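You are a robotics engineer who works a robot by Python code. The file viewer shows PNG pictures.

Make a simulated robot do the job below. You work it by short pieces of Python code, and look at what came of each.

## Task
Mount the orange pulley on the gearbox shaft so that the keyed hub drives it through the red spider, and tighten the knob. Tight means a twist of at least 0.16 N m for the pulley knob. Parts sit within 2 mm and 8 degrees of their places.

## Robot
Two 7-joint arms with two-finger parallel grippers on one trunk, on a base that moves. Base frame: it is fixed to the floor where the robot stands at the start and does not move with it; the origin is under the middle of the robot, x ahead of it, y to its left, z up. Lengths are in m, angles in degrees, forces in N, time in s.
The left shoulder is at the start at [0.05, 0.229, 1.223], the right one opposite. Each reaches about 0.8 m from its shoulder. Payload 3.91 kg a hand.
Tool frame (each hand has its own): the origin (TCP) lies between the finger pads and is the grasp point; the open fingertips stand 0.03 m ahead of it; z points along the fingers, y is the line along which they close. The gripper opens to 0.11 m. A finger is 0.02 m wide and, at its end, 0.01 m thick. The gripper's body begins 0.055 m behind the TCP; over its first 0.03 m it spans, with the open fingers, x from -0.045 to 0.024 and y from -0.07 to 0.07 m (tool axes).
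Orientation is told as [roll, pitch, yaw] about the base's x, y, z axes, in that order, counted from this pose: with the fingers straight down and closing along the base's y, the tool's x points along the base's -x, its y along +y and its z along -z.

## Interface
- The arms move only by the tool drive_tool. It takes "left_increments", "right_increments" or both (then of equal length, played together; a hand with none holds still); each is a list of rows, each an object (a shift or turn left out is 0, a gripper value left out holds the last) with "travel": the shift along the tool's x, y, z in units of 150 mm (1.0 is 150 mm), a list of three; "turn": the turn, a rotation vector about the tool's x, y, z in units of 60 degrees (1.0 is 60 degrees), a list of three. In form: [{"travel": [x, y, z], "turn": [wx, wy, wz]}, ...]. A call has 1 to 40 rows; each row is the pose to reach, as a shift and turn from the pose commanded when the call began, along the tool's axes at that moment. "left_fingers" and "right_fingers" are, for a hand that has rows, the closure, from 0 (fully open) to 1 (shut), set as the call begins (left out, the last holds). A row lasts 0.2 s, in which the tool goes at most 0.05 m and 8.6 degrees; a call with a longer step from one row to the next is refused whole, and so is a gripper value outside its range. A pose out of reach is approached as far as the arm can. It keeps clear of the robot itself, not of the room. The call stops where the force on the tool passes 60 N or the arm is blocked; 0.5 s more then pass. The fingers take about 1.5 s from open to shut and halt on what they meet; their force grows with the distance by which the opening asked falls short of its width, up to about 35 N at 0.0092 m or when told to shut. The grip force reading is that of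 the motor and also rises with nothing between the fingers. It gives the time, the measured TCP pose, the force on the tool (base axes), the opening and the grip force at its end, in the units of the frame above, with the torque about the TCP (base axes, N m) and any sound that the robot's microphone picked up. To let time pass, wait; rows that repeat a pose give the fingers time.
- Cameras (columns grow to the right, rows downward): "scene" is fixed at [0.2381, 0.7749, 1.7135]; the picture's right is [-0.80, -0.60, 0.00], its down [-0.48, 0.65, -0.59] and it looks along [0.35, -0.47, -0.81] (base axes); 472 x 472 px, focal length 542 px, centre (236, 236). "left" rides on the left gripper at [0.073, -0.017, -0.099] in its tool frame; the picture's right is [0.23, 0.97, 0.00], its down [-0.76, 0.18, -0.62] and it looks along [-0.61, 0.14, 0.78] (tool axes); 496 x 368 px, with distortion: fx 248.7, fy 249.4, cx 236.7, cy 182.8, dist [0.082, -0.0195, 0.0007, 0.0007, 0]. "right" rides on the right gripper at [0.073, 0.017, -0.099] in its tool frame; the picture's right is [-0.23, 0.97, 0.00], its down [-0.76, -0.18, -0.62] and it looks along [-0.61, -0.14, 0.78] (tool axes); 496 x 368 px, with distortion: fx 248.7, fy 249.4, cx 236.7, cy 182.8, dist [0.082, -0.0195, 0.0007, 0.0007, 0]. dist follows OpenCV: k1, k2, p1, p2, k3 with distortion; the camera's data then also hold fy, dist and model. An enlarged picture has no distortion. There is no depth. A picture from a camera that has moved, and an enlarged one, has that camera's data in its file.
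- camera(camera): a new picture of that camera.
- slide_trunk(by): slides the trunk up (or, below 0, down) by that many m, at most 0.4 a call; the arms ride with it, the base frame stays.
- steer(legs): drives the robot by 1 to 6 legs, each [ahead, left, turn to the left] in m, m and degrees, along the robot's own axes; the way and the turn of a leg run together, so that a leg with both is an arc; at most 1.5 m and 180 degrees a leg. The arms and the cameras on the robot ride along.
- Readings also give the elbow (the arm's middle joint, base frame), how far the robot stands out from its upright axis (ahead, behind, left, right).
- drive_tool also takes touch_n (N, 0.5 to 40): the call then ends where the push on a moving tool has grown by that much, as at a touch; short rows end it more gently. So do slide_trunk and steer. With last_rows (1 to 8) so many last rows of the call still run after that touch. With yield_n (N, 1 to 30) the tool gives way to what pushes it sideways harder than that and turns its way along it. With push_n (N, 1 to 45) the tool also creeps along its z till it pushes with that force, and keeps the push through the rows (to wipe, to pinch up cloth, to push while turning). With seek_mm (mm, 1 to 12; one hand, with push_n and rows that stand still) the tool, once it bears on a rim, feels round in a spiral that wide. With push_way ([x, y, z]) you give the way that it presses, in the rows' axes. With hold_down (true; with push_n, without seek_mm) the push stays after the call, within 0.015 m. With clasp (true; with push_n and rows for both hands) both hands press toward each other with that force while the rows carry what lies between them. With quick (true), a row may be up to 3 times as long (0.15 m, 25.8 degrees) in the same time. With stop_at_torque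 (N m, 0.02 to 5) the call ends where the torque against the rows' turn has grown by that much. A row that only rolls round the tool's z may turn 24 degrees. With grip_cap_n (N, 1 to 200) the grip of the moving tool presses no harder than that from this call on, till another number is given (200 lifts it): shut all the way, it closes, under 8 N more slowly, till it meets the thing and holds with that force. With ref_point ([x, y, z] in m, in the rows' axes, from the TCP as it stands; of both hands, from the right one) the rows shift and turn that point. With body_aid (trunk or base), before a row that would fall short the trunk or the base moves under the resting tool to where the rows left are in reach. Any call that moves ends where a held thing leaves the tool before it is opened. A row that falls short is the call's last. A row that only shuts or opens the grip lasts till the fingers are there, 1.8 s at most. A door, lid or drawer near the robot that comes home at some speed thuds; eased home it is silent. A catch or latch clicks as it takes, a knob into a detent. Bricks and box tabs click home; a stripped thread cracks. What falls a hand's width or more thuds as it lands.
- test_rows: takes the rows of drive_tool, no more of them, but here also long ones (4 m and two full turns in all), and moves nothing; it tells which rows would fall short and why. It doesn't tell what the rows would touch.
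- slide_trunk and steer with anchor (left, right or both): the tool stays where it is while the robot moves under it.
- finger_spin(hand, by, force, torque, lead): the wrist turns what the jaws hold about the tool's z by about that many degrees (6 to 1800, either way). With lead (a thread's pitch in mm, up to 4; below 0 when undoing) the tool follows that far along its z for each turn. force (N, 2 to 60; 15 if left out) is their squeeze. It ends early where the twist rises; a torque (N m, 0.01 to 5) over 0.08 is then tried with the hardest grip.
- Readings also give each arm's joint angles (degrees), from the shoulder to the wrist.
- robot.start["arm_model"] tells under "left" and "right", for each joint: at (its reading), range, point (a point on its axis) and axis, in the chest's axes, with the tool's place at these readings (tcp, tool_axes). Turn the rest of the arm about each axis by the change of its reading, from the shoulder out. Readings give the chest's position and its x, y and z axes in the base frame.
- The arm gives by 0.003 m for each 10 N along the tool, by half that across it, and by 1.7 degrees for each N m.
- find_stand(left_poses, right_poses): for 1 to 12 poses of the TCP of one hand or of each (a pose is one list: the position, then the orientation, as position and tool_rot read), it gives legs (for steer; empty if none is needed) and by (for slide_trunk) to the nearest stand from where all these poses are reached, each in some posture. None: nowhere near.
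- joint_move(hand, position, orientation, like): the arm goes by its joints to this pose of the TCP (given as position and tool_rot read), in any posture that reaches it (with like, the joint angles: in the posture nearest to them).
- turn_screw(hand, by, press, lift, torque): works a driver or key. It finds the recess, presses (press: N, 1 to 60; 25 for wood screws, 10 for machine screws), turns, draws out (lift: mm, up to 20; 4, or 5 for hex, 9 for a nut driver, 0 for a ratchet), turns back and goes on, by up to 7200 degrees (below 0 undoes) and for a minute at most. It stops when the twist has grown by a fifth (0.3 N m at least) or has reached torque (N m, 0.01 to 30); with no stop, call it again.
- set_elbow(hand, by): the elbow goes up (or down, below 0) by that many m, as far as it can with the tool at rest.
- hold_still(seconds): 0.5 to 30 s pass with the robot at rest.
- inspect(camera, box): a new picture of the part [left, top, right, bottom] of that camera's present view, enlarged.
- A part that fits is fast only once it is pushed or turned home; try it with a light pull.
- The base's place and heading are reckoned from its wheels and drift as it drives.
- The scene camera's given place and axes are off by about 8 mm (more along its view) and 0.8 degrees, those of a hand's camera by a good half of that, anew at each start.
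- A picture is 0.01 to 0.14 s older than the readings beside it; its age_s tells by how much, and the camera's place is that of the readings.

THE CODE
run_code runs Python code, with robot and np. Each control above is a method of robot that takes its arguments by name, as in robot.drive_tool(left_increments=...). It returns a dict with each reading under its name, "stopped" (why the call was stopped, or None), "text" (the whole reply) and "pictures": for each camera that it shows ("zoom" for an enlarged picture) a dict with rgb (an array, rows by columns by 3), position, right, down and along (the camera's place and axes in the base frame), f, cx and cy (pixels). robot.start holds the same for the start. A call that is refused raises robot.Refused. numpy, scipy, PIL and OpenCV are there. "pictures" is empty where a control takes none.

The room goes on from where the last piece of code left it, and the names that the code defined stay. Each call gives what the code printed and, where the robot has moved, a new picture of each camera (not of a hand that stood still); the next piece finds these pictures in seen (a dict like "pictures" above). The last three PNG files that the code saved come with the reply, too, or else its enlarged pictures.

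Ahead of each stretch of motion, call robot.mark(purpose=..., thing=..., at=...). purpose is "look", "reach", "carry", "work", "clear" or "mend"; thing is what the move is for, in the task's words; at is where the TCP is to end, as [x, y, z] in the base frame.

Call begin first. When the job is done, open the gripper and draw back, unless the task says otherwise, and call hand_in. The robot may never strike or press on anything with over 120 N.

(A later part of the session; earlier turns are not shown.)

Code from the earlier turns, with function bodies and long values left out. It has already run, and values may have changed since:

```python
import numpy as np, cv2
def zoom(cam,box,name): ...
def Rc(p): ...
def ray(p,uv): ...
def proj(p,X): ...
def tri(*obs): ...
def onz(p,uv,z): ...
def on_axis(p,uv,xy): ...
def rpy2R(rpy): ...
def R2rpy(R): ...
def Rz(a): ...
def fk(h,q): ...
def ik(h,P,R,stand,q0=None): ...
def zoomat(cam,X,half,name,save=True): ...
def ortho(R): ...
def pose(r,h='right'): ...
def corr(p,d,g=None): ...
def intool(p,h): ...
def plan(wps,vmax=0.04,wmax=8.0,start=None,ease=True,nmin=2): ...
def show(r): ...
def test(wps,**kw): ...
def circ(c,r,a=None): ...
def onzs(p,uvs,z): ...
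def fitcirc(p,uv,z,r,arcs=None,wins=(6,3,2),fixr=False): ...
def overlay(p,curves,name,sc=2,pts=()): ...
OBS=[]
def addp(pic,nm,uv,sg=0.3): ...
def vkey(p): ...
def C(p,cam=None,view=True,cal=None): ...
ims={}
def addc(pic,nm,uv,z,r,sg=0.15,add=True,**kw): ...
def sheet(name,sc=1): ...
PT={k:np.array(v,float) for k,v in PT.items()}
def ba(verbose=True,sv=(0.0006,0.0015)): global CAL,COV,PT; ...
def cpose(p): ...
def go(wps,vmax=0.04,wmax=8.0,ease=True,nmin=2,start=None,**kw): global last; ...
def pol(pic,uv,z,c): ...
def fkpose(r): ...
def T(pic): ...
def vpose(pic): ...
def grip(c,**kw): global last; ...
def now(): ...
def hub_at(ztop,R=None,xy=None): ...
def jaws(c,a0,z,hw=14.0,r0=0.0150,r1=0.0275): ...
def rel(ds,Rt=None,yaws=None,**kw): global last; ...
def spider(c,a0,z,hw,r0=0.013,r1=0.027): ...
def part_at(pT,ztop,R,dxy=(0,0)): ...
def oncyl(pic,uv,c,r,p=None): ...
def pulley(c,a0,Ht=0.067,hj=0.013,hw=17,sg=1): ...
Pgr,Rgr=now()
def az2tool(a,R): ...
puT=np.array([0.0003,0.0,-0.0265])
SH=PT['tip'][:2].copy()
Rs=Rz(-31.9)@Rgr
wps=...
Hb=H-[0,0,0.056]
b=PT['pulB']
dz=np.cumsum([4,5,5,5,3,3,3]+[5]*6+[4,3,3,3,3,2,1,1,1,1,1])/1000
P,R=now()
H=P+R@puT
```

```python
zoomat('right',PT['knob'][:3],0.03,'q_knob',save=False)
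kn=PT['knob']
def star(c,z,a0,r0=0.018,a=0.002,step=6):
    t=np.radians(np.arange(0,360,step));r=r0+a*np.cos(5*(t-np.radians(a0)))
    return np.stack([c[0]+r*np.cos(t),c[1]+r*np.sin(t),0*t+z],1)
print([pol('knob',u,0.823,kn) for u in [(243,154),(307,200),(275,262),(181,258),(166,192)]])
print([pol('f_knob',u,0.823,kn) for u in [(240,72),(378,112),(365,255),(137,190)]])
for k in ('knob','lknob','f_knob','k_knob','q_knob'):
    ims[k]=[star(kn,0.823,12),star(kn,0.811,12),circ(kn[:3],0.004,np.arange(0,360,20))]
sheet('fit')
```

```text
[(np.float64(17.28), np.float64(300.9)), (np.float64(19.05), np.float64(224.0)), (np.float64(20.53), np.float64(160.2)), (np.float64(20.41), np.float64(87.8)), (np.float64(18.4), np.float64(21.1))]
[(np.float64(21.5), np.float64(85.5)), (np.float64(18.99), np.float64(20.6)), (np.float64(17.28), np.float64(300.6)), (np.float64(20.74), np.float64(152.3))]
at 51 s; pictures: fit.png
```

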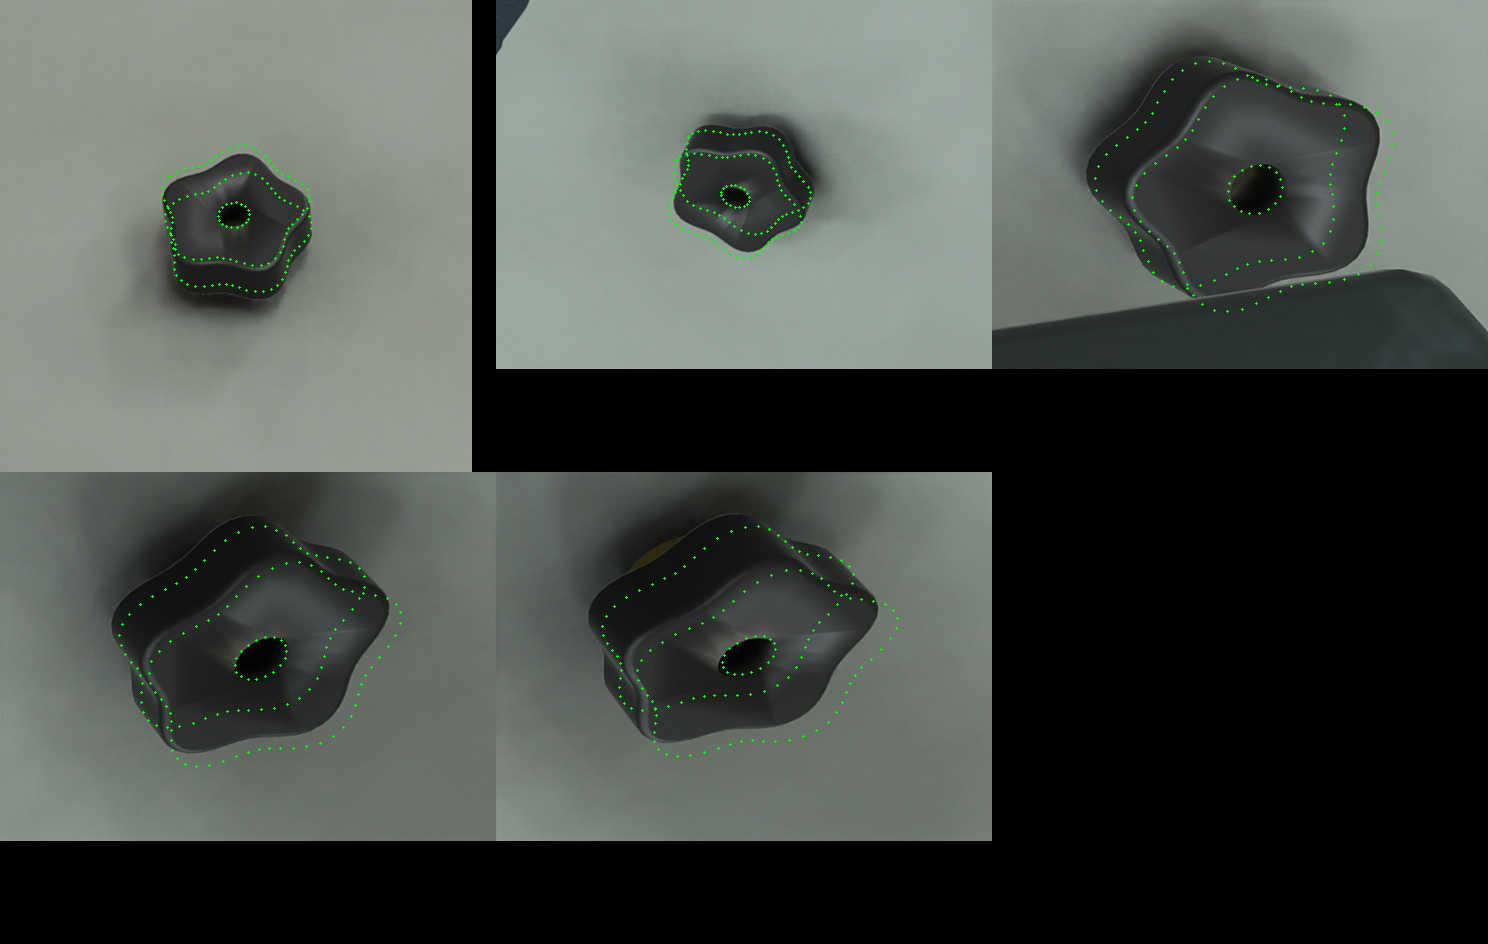

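```python
P,R=now()
robot.mark(purpose='clear',thing='orange pulley',at=[float(P[0]),float(P[1]),1.025])
grip(0.3,grip_cap_n=200)
Rk=rpy2R([0,0,-22.5])
robot.mark(purpose='reach',thing='pulley knob',at=[float(kn[0]),float(kn[1]),0.836])
go([(P+[0,0,0.06],R),(P+[0.012,-0.018,0.088],rpy2R([0,0,-89])),(np.array([0.635,0.35,0.995]),rpy2R([0,0,-48])),(np.array([kn[0],kn[1],0.885]),Rk)],vmax=0.035)
zoomat('right',kn[:3],0.03,'r_knob')
zoomat('scene',[SH[0],SH[1],0.93],0.06,'r_s')
```

```text
time_s: 51.8
right_position: [0.5259, 0.4659, 0.9434]
right_tool_rot: [0.1, -0.2, -95.5]
right_wrist_force: [-0.3, -0.3, -0.1]
right_mean force: [-0.33, 0.21, -0.93]
right_ft_torque: [-0.01, -0.03, -0.01]
right_finger_gap: 0.0768
right_gripper_force: 0.1
right_joint angles: [78.1, 41.9, -90.5, 103.9, -100.7, 84.2, 33.2]
right_elbow: [0.6455, 0.1938, 1.1684]
right joints allow a turn about the tool's z of: [140.0, -200.0]
chest position: [0.1349, 0.1985, 1.2199]
13 rows
time_s: 54.9
right_position: [0.6771, 0.3091, 0.8835]
right_tool_rot: [-0.3, 0.3, -22.6]
right_wrist_force: [-0.2, 0.0, 0.1]
right_ft_torque: [-0.01, 0.02, -0.01]
right_finger_gap: 0.0768
right_gripper_force: 0.0
right_joint angles: [71.5, 72.1, -94.8, 103.2, -100.9, 69.8, -69.2]
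right_elbow: [0.6499, 0.0309, 1.1825]
right joints allow a turn about the tool's z of: [240.0, -100.0]
chest position: [0.1348, 0.1985, 1.2196]
cam tcp [0.6766 0.3093 0.8837] [ -0.2588   0.209  -22.6285] err [-0.9688 -1.0884 -1.2616]
at 55 s; pictures: scene, right, r_knob.png, r_s.png
```

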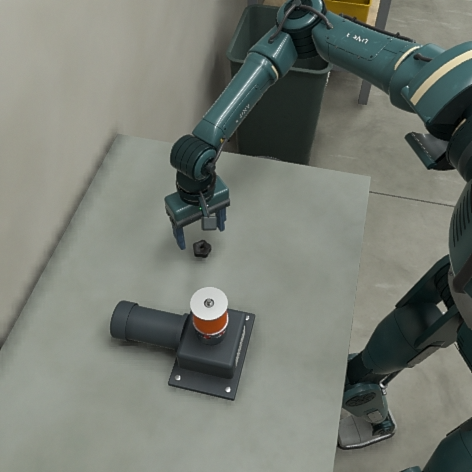

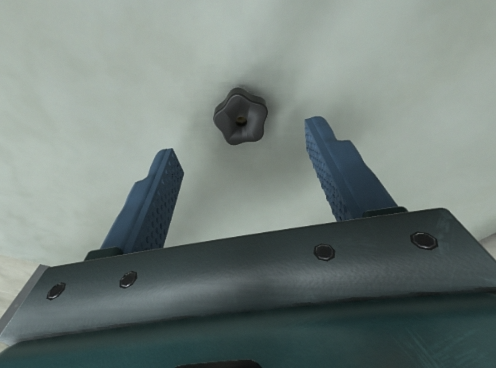

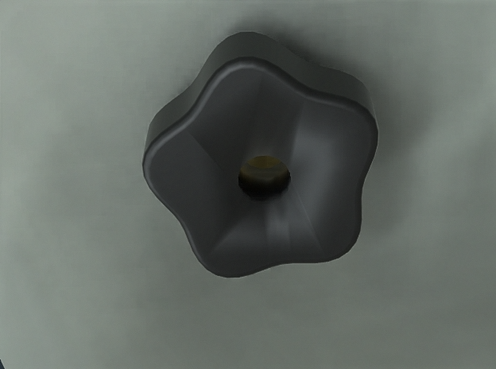

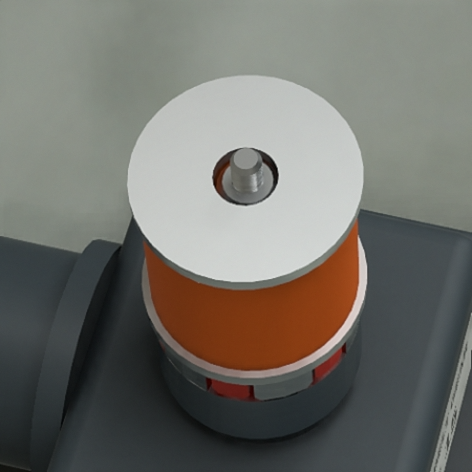

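```python
for k,uv in (('r_knob',(264,178)),('k_knob',(260.5,187)),('f_knob',(263,189)),('knob',(234,214)),('lknob',(240,196))):
    addc(k,'knob',uv,kn[2],0.0041,wins=(3,2),sg=0.2)
OBS[:]=[(o[0],o[1],o[2],None if o[1]=='knob' else o[3],o[4]) for o in OBS]
ims.clear();ba(sv=(0.0008,0.0015));kn=PT['knob']
f=addc('r_s','x',(245,177),0.970,0.0294,add=False);ims.clear();PTOP=on_axis(C('r_s'),f['uv'],PT['tip'][:2]);print('pulley top',PTOP)
f=addc('r_s','x',(246,158),PT['tip'][2],0.003,add=False,wins=(3,2));ims.clear()
overlay(C('r_knob'),[star(kn,kn[2]-0.0005,13.5,0.0181,0.0019),star(kn,kn[2]-0.011,13.5,0.0181,0.0019)],'ov1')
overlay(C('q_knob'),[star(kn,kn[2]-0.0005,13.5,0.0181,0.0019),star(kn,kn[2]-0.011,13.5,0.0181,0.0019),circ(kn[:3]-[0,0,0.020],0.011)],'ov2');
```

```text
r_knob knob [0.6765 0.3124 0.8195] 4.13 [264.5 179.1] 136 180
k_knob knob [0.6778 0.3101 0.8195] 4.14 [262.5 187.8] 125 180
f_knob knob [0.678  0.3102 0.8195] 4.15 [266.3 189.9] 167 180
knob knob [0.678  0.3103 0.8195] 3.95 [233.3 214.4] 154 180
lknob knob [0.6782 0.3106 0.8195] 3.88 [240.4 198.5] 156 180
cost 18.78287361805144
scene [ 4.4753 -0.0622 -5.895   9.8173 -4.0191  3.0873] +- [2.1 1.4 1.5 1.1 2.1 2.7]
left [ 7.9629  0.4132  0.4505  6.7751 -4.0948 -0.285 ] +- [0.7 0.9 1.3 2.5 2.9 3. ]
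right [-1.3584 -1.4728 -2.9029 -4.8727 -3.4588  2.6191] +- [0.3 0.7 1.  1.3 1.2 1.4]
g [4.5278 3.1062 6.3518] +- [1.7 1.9 3.3]
fg [ 9.7823 55.4111 29.4069] +- [0.2 0.3 1.1]
hubO [0.6112 0.6786 0.8209 0.0275] +- [0.5 0.6 1.4]
tip [0.5254 0.4656 0.9787 0.003 ] +- [0.4 0.4 1.3]
boss [0.5254 0.4656 0.8767 0.024 ] +- [0.4 0.4 1.4]
b1 [ 0.4558  0.5133  0.8121 -0.    ] +- [0.4 0.4 1.4]
b2 [ 0.5388  0.5488  0.8121 -0.    ] +- [0.4 0.4 1.4]
b3 [0.5122 0.3823 0.8121 0.    ] +- [0.4 0.5 1.4]
spi [0.7094 0.1539 0.8146 0.0086] +- [0.5 0.6 1.4]
knob [ 0.6769  0.3114  0.8212 -0.    ] +- [0.8 0.8 2. ]
pul [0.8729 0.1729 0.8697 0.0294] +- [0.6 0.7 1.4]
hubF [0.5258 0.4649 1.0101 0.0275] +- [0.4 0.4 1.3]
hubS [0.5257 0.4659 0.8995 0.0275] +- [0.4 0.4 1.4]
spiK [0.5242 0.4666 0.9977 0.0086] +- [0.4 0.5 1.3]
pulB [0.5248 0.4658 0.9902 0.0294] +- [0.4 0.5 1.4]
pulT [0.525  0.4662 1.0469 0.0294] +- [0.5 0.5 1.3]
r_s x [0.5256 0.466  0.97  ] 29.57 [245.5 176.5] 180 180
pulley top [0.5257 0.4659 0.9697]
r_s x [0.5254 0.4655 0.9787] 3.14 [246.  157.9] 144 180
at 55 s; pictures: ov1.png, ov2.png
```

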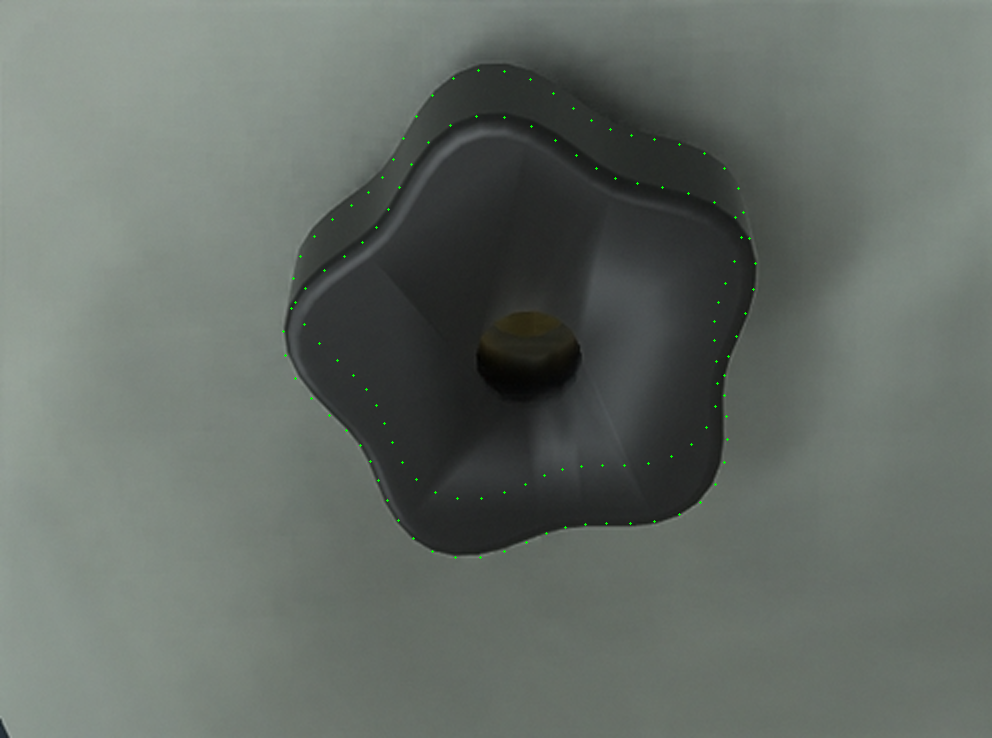

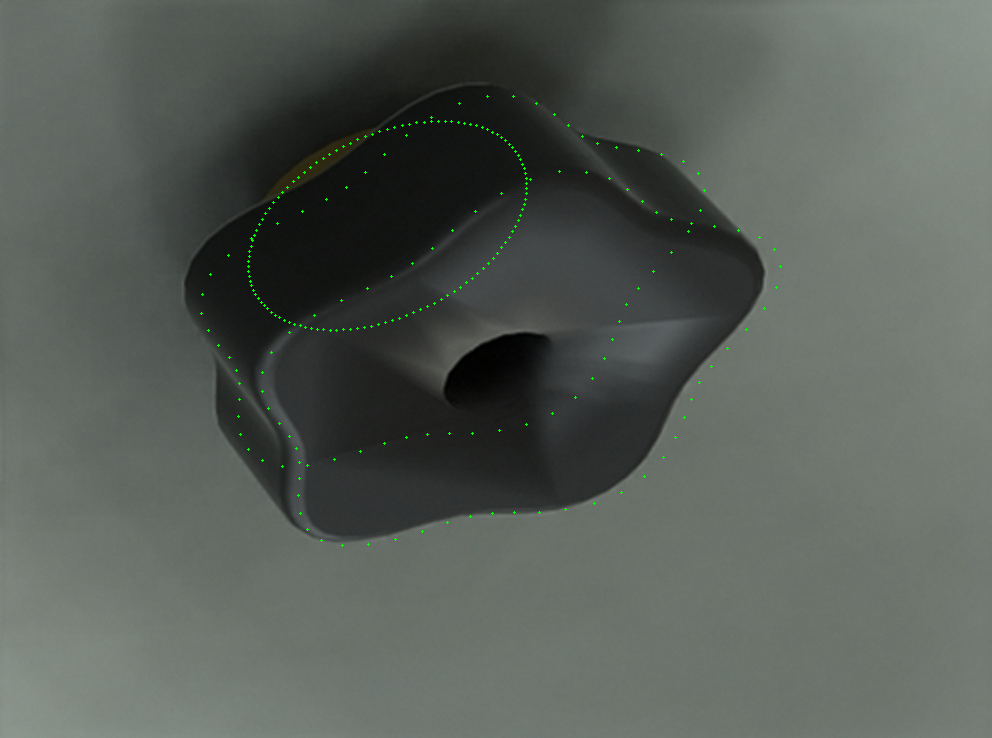

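```python
Rk=rpy2R([0,0,-22.0]);Pk=np.array([kn[0],kn[1],kn[2]-0.013+0.0295])
robot.mark(purpose='reach',thing='pulley knob',at=[float(v) for v in Pk])
go([(Pk,Rk)],vmax=0.016,start=vpose('r_knob'),right_fingers=0.5)
zoomat('right',kn[:3],0.03,'s_knob',save=False)
addc('s_knob','knob',proj(C('s_knob'),kn[:3])[0],kn[2],0.0041,wins=(12,6,3,2),sg=0.2);sheet('fit')
OBS[:]=[(o[0],o[1],o[2],None if o[1]=='knob' else o[3],o[4]) for o in OBS]
ba(sv=(0.0008,0.0015),verbose=False);kn=PT['knob']
P,R=vpose('s_knob');print(kn,'knob top in tool',R.T@(kn[:3]-P),R2rpy(R))
overlay(C('s_knob'),[star(kn,kn[2]-0.001,14,0.0181,0.0019),star(kn,kn[2]-0.012,14,0.0181,0.0019)],'ov1');
```

```text
4 rows
time_s: 56.0
right_position: [0.6759, 0.3105, 0.8377]
right_tool_rot: [0.2, -0.1, -22.1]
right_wrist_force: [0.5, 0.4, 0.0]
right_ft_torque: [-0.01, -0.01, 0.02]
right_finger_gap: 0.0542
right_gripper_force: 0.0
right_joint angles: [66.6, 68.6, -96.4, 98.6, -104.0, 63.5, -69.2]
right_elbow: [0.6501, 0.0435, 1.1648]
right joints allow a turn about the tool's z of: [240.0, -100.0]
chest position: [0.1349, 0.1984, 1.2196]
cam tcp [0.6766 0.311  0.8384] [  0.217   -0.1018 -22.1141] err [-0.2268 -0.4372  0.7496]
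s_knob knob [0.678  0.3107 0.8212] 4.16 [258.9 196.9] 124 180
[0.677  0.3114 0.8214 0.    ] knob top in tool [-0.0005 -0.0002  0.0177] [  0.1757  -0.0676 -22.1618]
at 56 s; pictures: scene, right, fit.png, ov1.png
```

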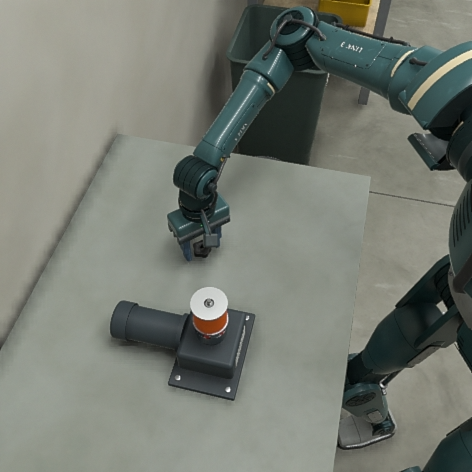

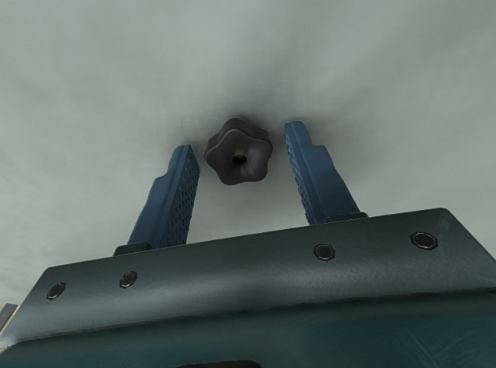

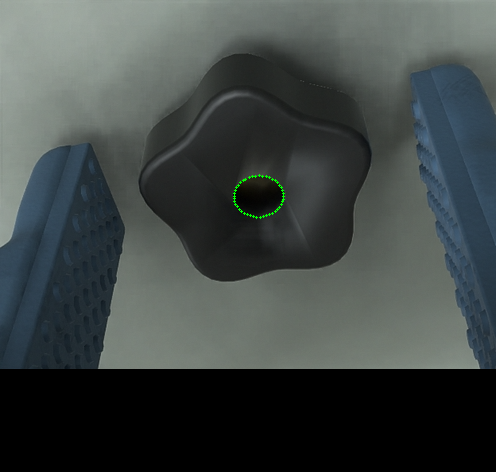

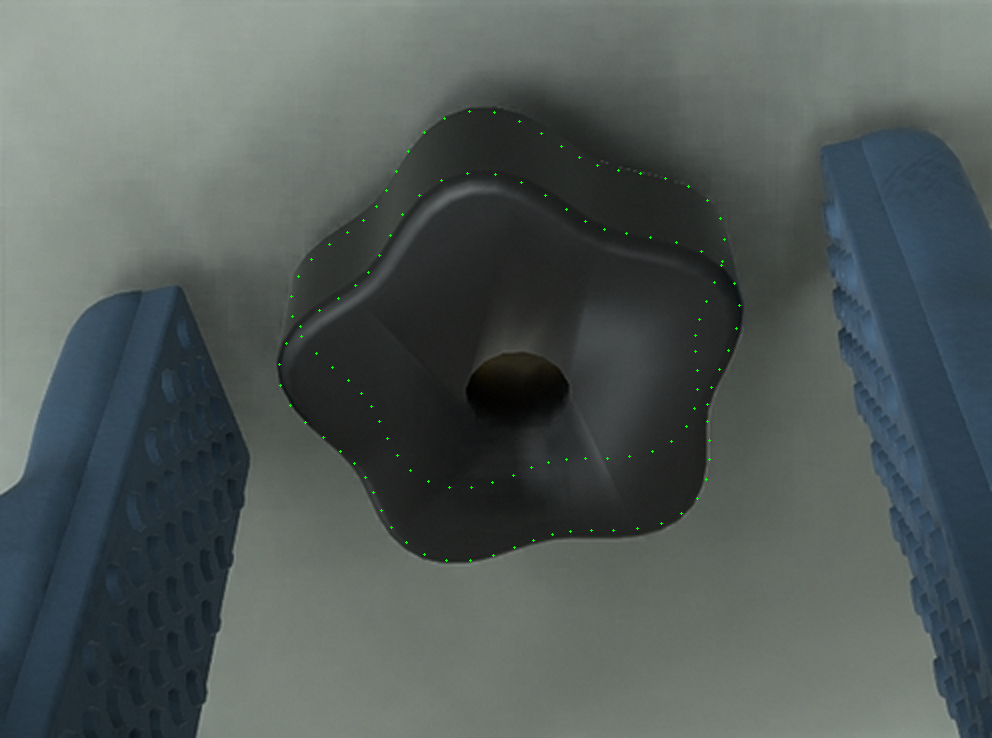

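```python
grip(1.0,grip_cap_n=18)
Pgr,Rgr=now();print(Pgr,R2rpy(Rgr))
def knob_in_hand(name,z=0.0177,a0=0):
    P,R=now();zoomat('right',P+R@[0,0,z],0.03,name,save=False)
    p=T(name);f=fitcirc(p,proj(p,np.array([-0.0005,0,z]))[0],z,0.0041,wins=(10,5,3,2));print('knob in tool',f['c'],f['r'],f['inl'])
    c=f['c'];overlay(p,[star(c,z+0.001,a0,0.0181,0.0019),star(c,z+0.012,a0,0.0181,0.0019),circ(c,0.0041,np.arange(0,360,20))],name);return c
knT=knob_in_hand('t_knob')
```

```text
time_s: 57.4
right_position: [0.6758, 0.3104, 0.8376]
right_tool_rot: [0.2, -0.1, -22.1]
right_wrist_force: [-0.3, 0.5, -0.5]
right_mean force: [0.07, -0.14, -0.08]
right_ft_torque: [0.03, 0.01, 0.02]
right_finger_gap: 0.0357
right_gripper_force: 15.6
right_joint angles: [66.5, 68.6, -96.4, 98.6, -104.0, 63.5, -69.2]
right_elbow: [0.6501, 0.0435, 1.1648]
right joints allow a turn about the tool's z of: [240.0, -100.0]
chest position: [0.1349, 0.1984, 1.2196]
[0.6764 0.3106 0.8381] [  0.1882  -0.0969 -22.1063]
knob in tool [-0.0008 -0.0003  0.0177] 0.004219979018321078 143
at 57 s; pictures: scene, right, t_knob.png
```

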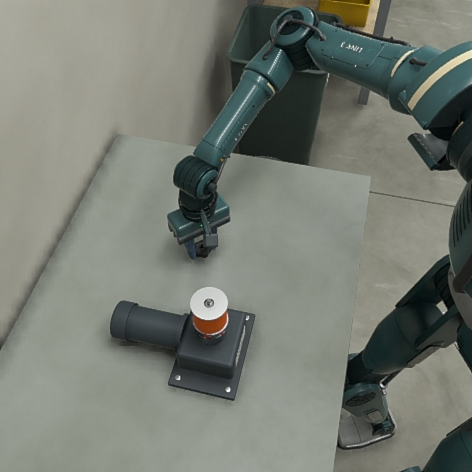

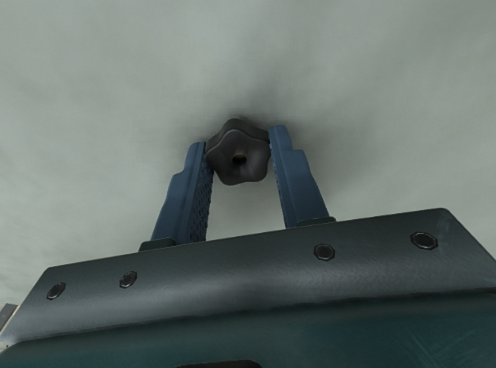

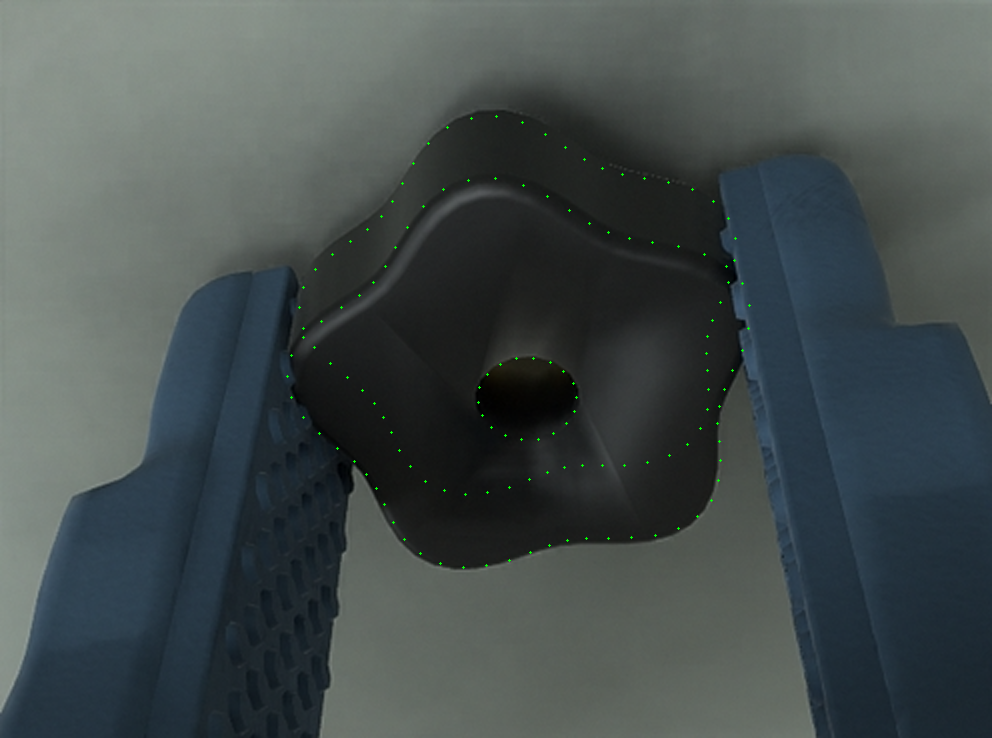

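```python
knT=np.array([-0.0006,-0.0001,0.0177]);SH=PT['tip'][:2].copy()
Rs=Rz(24)@Rgr
wps=[(Pgr+[-0.003,0.003,0.05],Rgr),(np.array([0.625,0.365,1.005]),Rz(12)@Rgr),part_at(knT,1.021,Rs,(0.02,-0.02)),part_at(knT,1.007,Rs)]
robot.mark(purpose='carry',thing='pulley knob',at=[float(v) for v in part_at(knT,0.999,Rs)[0]])
go(wps,vmax=0.033)
P,R=now();H=P+R@knT;print('knob top',H)
knob_in_hand('u_knob')
zoomat('right',[SH[0],SH[1],0.975],0.04,'u_pul')
zoomat('scene',[SH[0],SH[1],0.985],0.04,'u_s')
```

```text
11 rows
time_s: 60.1
right_position: [0.5258, 0.4665, 1.0246]
right_tool_rot: [0.4, -0.1, 2.1]
right_wrist_force: [-0.6, -0.7, -0.7]
right_ft_torque: [0.02, -0.01, -0.01]
right_finger_gap: 0.0357
right_gripper_force: 15.6
right_joint angles: [85.9, 42.8, -85.8, 106.4, -92.7, 91.9, -63.7]
right_elbow: [0.6515, 0.19, 1.205]
right joints allow a turn about the tool's z of: [230.0, -100.0]
chest position: [0.1349, 0.1984, 1.2196]
cam tcp [0.5251 0.4662 1.0246] [ 0.369  -0.0176  2.0798] err [ 0.1956  0.6507 -0.0719]
knob top [0.5257 0.4663 1.0069]
knob in tool [-0.0008 -0.0003  0.0177] 0.0041985217947366135 113
at 60 s; pictures: scene, right, u_knob.png, u_pul.png, u_s.png
```

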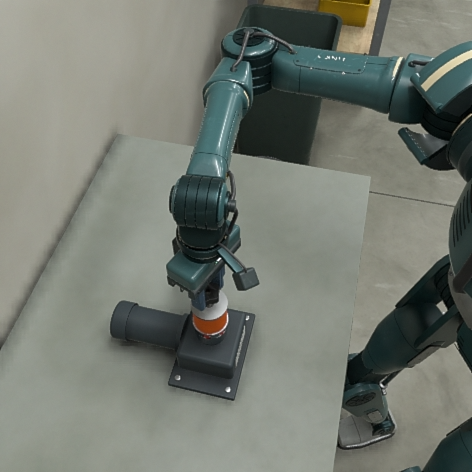

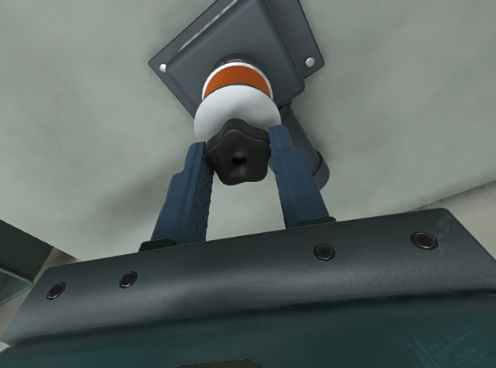

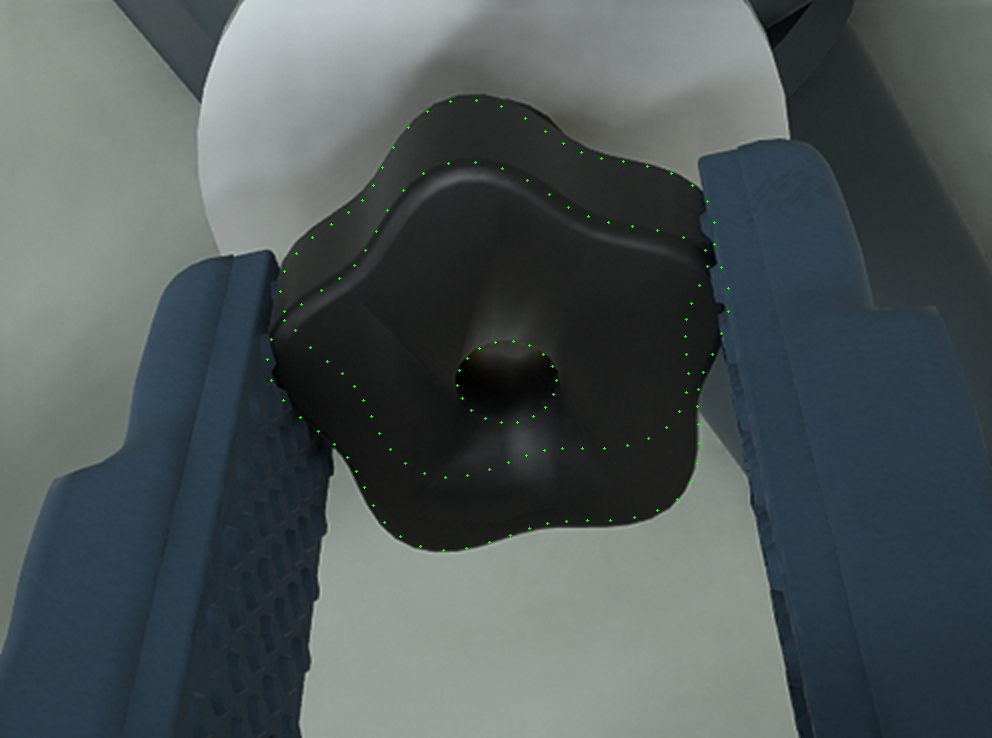

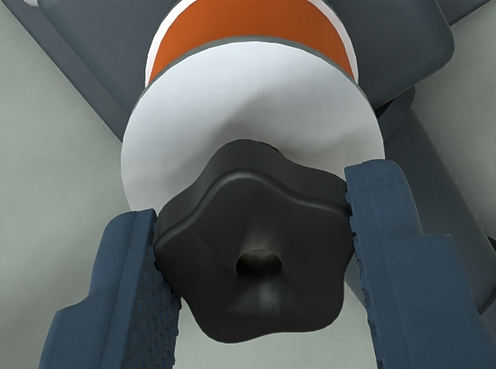

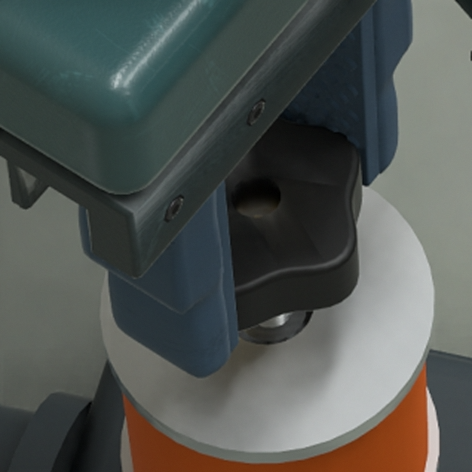

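```python
PT['pulS']=np.r_[PTOP,0.0295];PT['knU']=np.r_[H,0.004]
addc('r_s','pulS',(245.5,176.5),PTOP[2],0.0295)
addc('u_pul','pulS',proj(C('u_pul'),PTOP)[0],PTOP[2],0.0295,arcs=[(95,290)],wins=(3,3,2))
addc('u_knob','knU',(253.5,191),H[2],0.0041,wins=(3,2),sg=0.2);addc('u_s','knU',(257,197),H[2],0.0041,wins=(4,3,2),sg=0.2)
OBS[:]=[(o[0],o[1],o[2],None if o[1]=='knU' else o[3],o[4]) for o in OBS]
for b in ('b2','b3'):
    zoomat('right',PT[b][:3],0.025,'u_'+b)
sheet('fit')
```

```text
r_s pulS [0.5259 0.4658 0.9697] 29.59 [245.5 176.5] 180 180
u_pul pulS [0.525  0.4648 0.9697] 29.64 [252.9 175.7] 90 98
u_knob knU [0.5252 0.4656 1.0069] 4.2 [253.5 191.4] 116 180
u_s knU [0.5258 0.4663 1.0069] 4.17 [256.1 196.7] 139 180
at 60 s; pictures: u_b2.png, u_b3.png, fit.png
```

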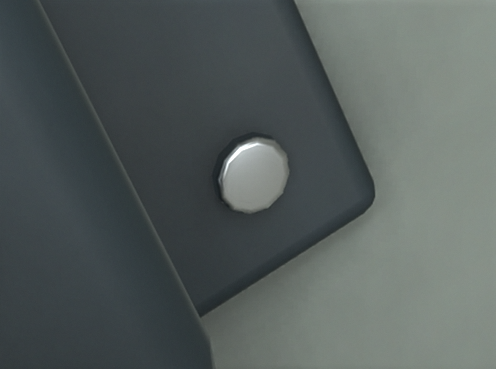

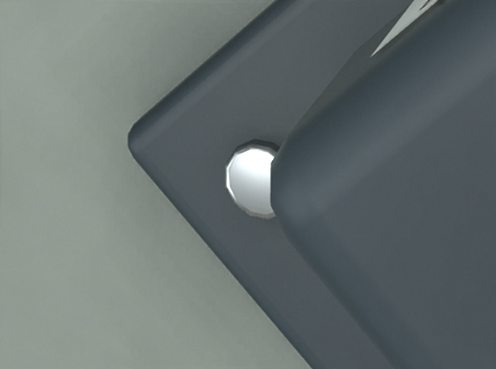

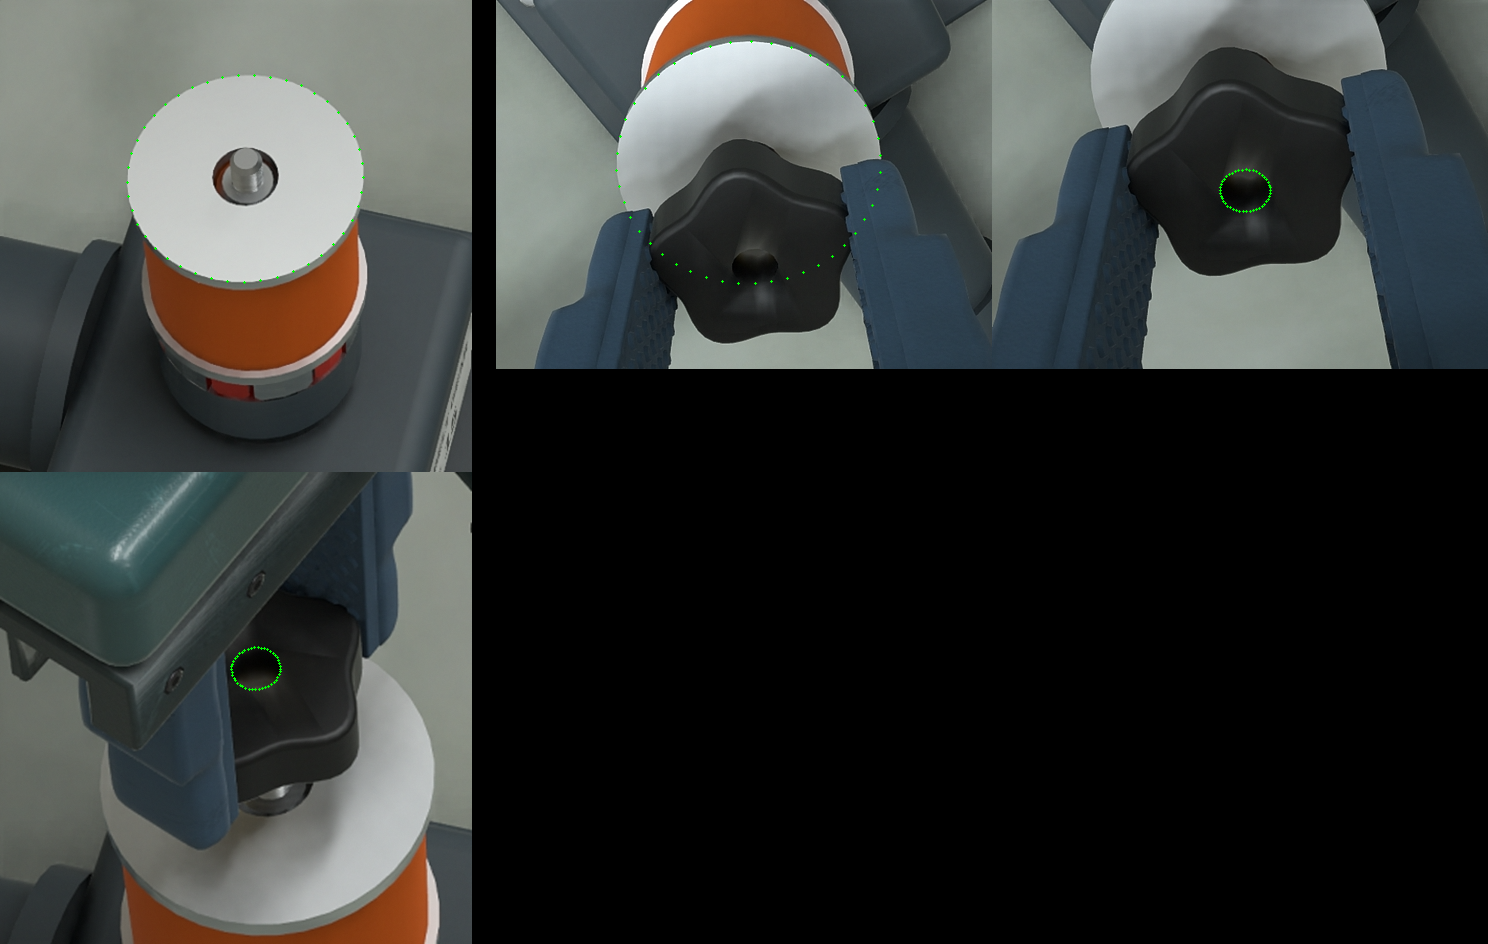

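```python
addp('u_b2','b2',(254,178),.3);addp('u_b3','b3',(258.5,181),.4)
ba(sv=(0.0008,0.0015),verbose=False)
k=PT['knU'];off=PT['tip'][:2]-k[:2];print(k,PT['tip'],PT['pulS'],'offset',off*1000)
assert np.linalg.norm(off)<0.002
Phov=now()[0];knTop0=k[2]
dz=np.cumsum([2,2,1.5,1,1,1,1,1,1,1,1,1])/1000
rel([[off[0],off[1],-d] for d in dz],touch_n=4)
P,R=now();print('knob top',knTop0+P[2]-Phov[2])
knob_in_hand('v_knob')
zoomat('scene',[SH[0],SH[1],0.985],0.04,'v_s')
```

```text
[0.5256 0.4663 1.0074 0.004 ] [0.5255 0.4654 0.9788 0.003 ] [0.5261 0.4654 0.9692 0.0296] offset [-0.1451 -0.9143]
time_s: 62.8
right_position: [0.5251, 0.466, 1.0133]
right_tool_rot: [0.3, -0.3, 2.1]
right_wrist_force: [0.4, -0.6, -0.2]
right_ft_torque: [0.03, -0.03, -0.02]
right_finger_gap: 0.0355
right_gripper_force: 17.6
right_joint angles: [84.8, 42.9, -86.4, 106.7, -94.1, 90.9, -63.5]
right_elbow: [0.6447, 0.191, 1.1994]
right joints allow a turn about the tool's z of: [230.0, -100.0]
chest position: [0.1349, 0.1984, 1.2195]
stopped in row 11 (right hand): the force on the tool changed by as much as was asked; the commanded pose now lies on the row's line, as far along as the tool got
tcp [0.5251 0.4656 1.0137] [ 0.3317 -0.3062  2.0207] moved [  0.01    -0.6903 -10.8878]
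knob top 0.9964839650943902
knob in tool [-0.001  -0.0002  0.0177] 0.004225835414580515 137
at 63 s; pictures: scene, right, v_knob.png, v_s.png
```

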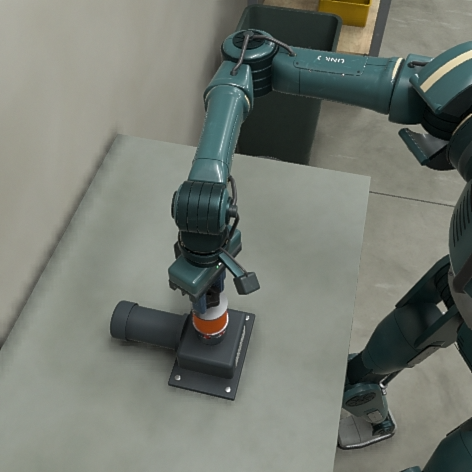

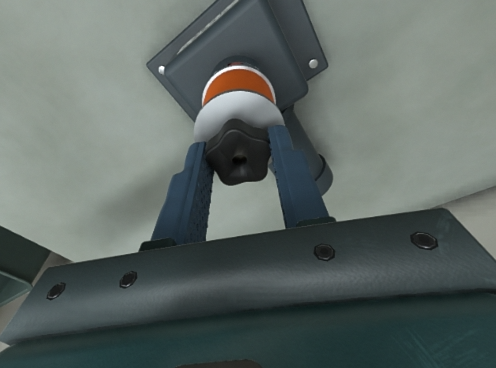

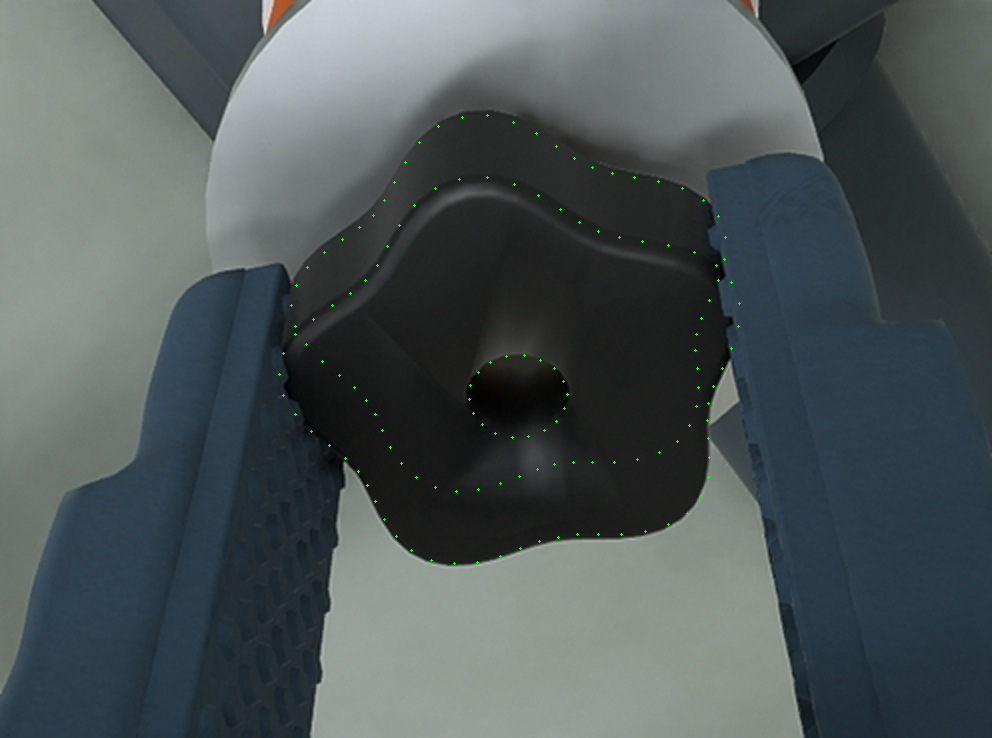

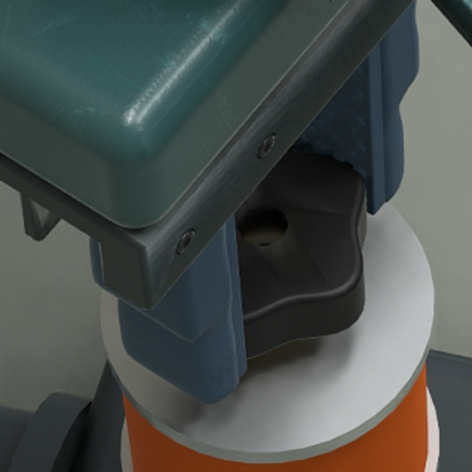

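```python
def pul_in_hand(name,z0):
    P,R=now();zoomat('right',[SH[0],SH[1],0.972],0.04,name,save=False);p=T(name)
    f=fitcirc(p,proj(p,np.array([0,0,z0]))[0],z0,0.02955,arcs=[(-80,75)],wins=(8,4,2))
    c=p['position']+(f['c']-p['position'])*0.02955/f['r'];print('pulley top in tool',c,f['inl'],f['n'])
    overlay(p,[circ(f['c'],f['r'],np.arange(0,360,6))],name);return c
c0=pul_in_hand('v_pul',0.0445)
P0,R=now()
robot.mark(purpose='work',thing='pulley knob',at=[float(P0[0]),float(P0[1]),float(P0[2]-0.0055)])
rows=[{'turn':[0,0,a/60]} for a in [10]+list(range(25,216,19))+[222]]
last=robot.drive_tool(right_increments=rows,push_n=5,stop_at_torque=0.2);show(last)
P,R=now();print(P,R2rpy(R),(P-P0)*1000)
knob_in_hand('w_knob');c1=pul_in_hand('w_pul',0.044)
```

```text
pulley top in tool [-0.0005  0.      0.0434] 71 78
time_s: 65.9
right_position: [0.5248, 0.4657, 1.0119]
right_tool_rot: [-0.3, 0.4, 140.1]
right_wrist_force: [3.6, 1.5, 4.9]
right_ft_torque: [-0.02, 0.05, 0.09]
right_finger_gap: 0.0355
right_gripper_force: 17.0
right_joint angles: [76.9, 41.8, -76.7, 106.6, -98.6, 97.1, 157.9]
right_elbow: [0.646, 0.1927, 1.1698]
right joints allow a turn about the tool's z of: [10.0, -330.0]
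chest position: [0.1349, 0.1983, 1.2196]
[0.5247 0.4656 1.0123] [ -0.4022   0.3448 140.0772] [-0.4171  0.0742 -1.4618]
knob in tool [-0.0006 -0.0004  0.0177] 0.004032305442829581 83
pulley top in tool [-0.0003 -0.0005  0.0435] 69 78
at 66 s; pictures: scene, right, v_pul.png, w_knob.png, w_pul.png
```

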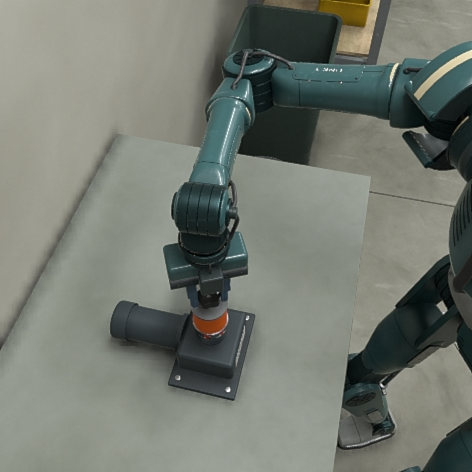

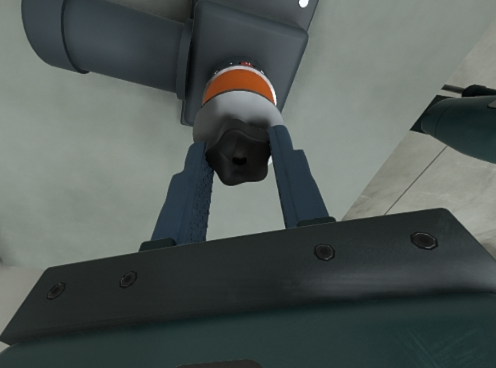

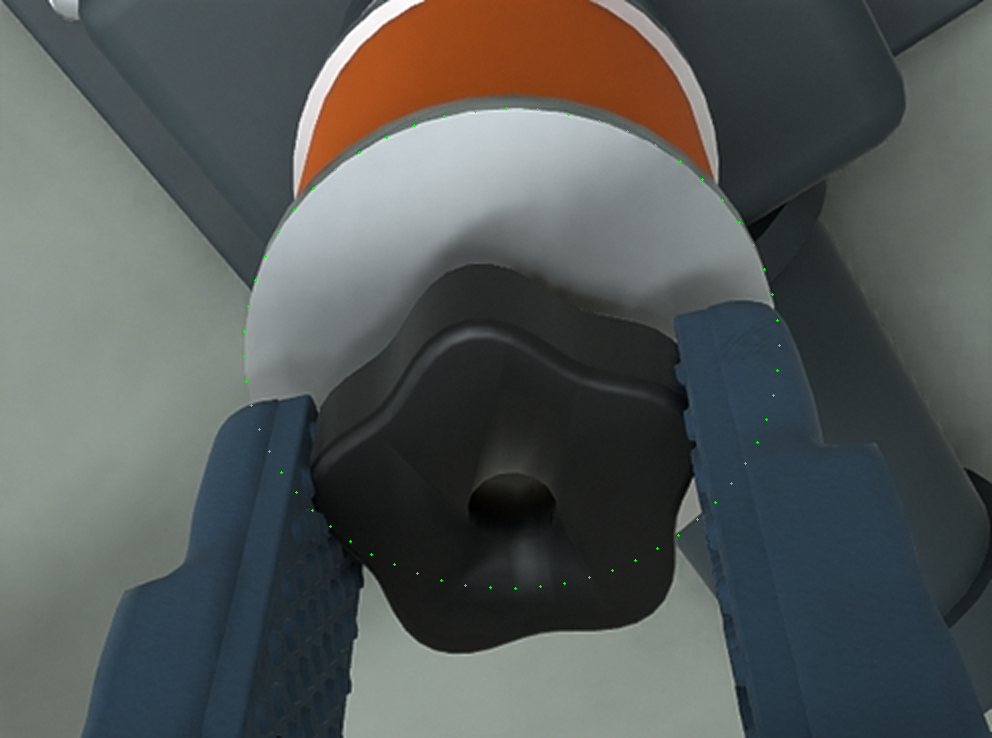

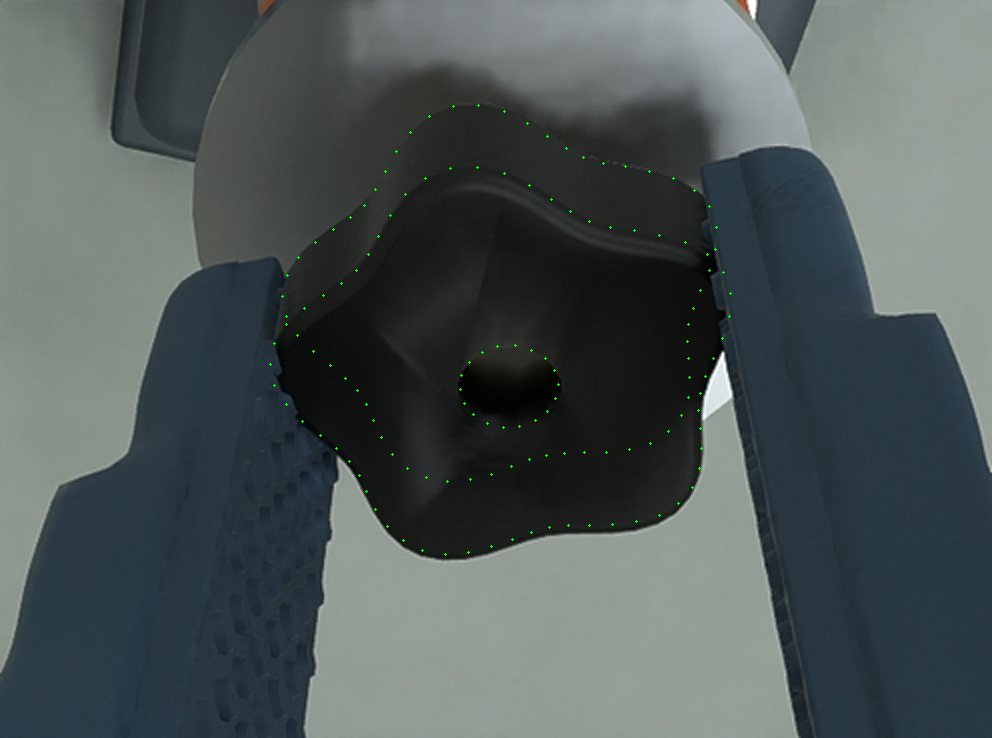

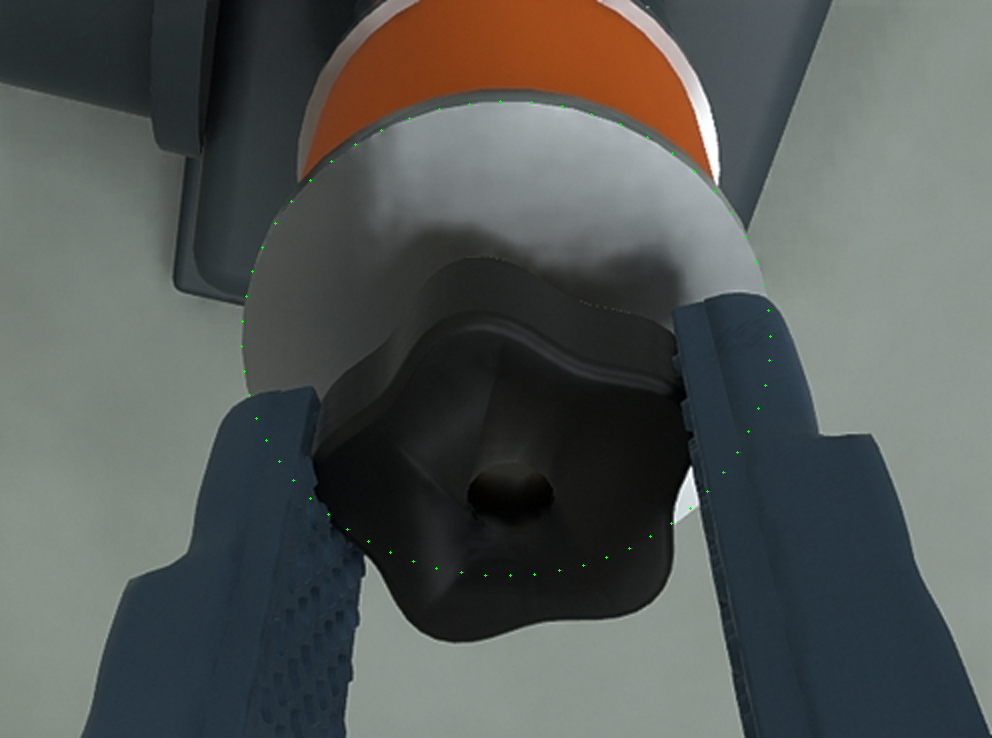

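```python
def knob_height(name,z0,new=True):
    if new: zoomat('scene',[SH[0],SH[1],0.985],0.04,name,save=False)
    p=C(name);f=fitcirc(p,proj(p,np.array([*PT['tip'][:2],z0]))[0],z0,0.0041,wins=(8,4,2));X=on_axis(p,f['uv'],PT['tip'][:2])
    print(name,'knob top',X,f['inl'],f['r']);overlay(p,[circ(f['c'],f['r'],np.arange(0,360,20))],name if new else None);return X
knob_height('v_s',0.9965,False);knob_height('w_s',0.9955)
P0,R=now()
last=robot.finger_spin(hand='right',by=1800,force=15,torque=0.25,lead=1.25);show(last)
P,R=now();print(P,R2rpy(R),(P-P0)*1000)
zoomat('right',[SH[0],SH[1],0.975],0.04,'x_r')
zoomat('scene',[SH[0],SH[1],0.985],0.04,'x_s')
```

```text
v_s knob top [0.5255 0.4654 0.9967] 124 0.004169359066535727
w_s knob top [0.5255 0.4654 0.9963] 86 0.004287439116666262
time_s: 123.5
right_position: [0.5257, 0.4664, 1.0075]
right_tool_rot: [0.2, 0.3, -109.8]
right_wrist_force: [1.0, 0.5, 0.2]
right_mean force: [-0.2, 0.12, -0.39]
right_ft_torque: [-0.04, 0.02, -0.01]
right_finger_gap: 0.0549
right_gripper_force: 0.1
right_joint angles: [70.5, 40.5, -69.1, 106.5, -102.6, 101.6, 46.7]
right_elbow: [0.6422, 0.1946, 1.143]
chest position: [0.1361, 0.1981, 1.218]
fingers rolled: 1208.0
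strokes: 9
stopped: the twist at the wrist rose to the torque asked for
[0.5257 0.4659 1.0082] [   0.282     0.3127 -109.8136] [ 1.0231  0.27   -4.1116]
at 124 s; pictures: scene, right, w_s.png, x_r.png, x_s.png
```

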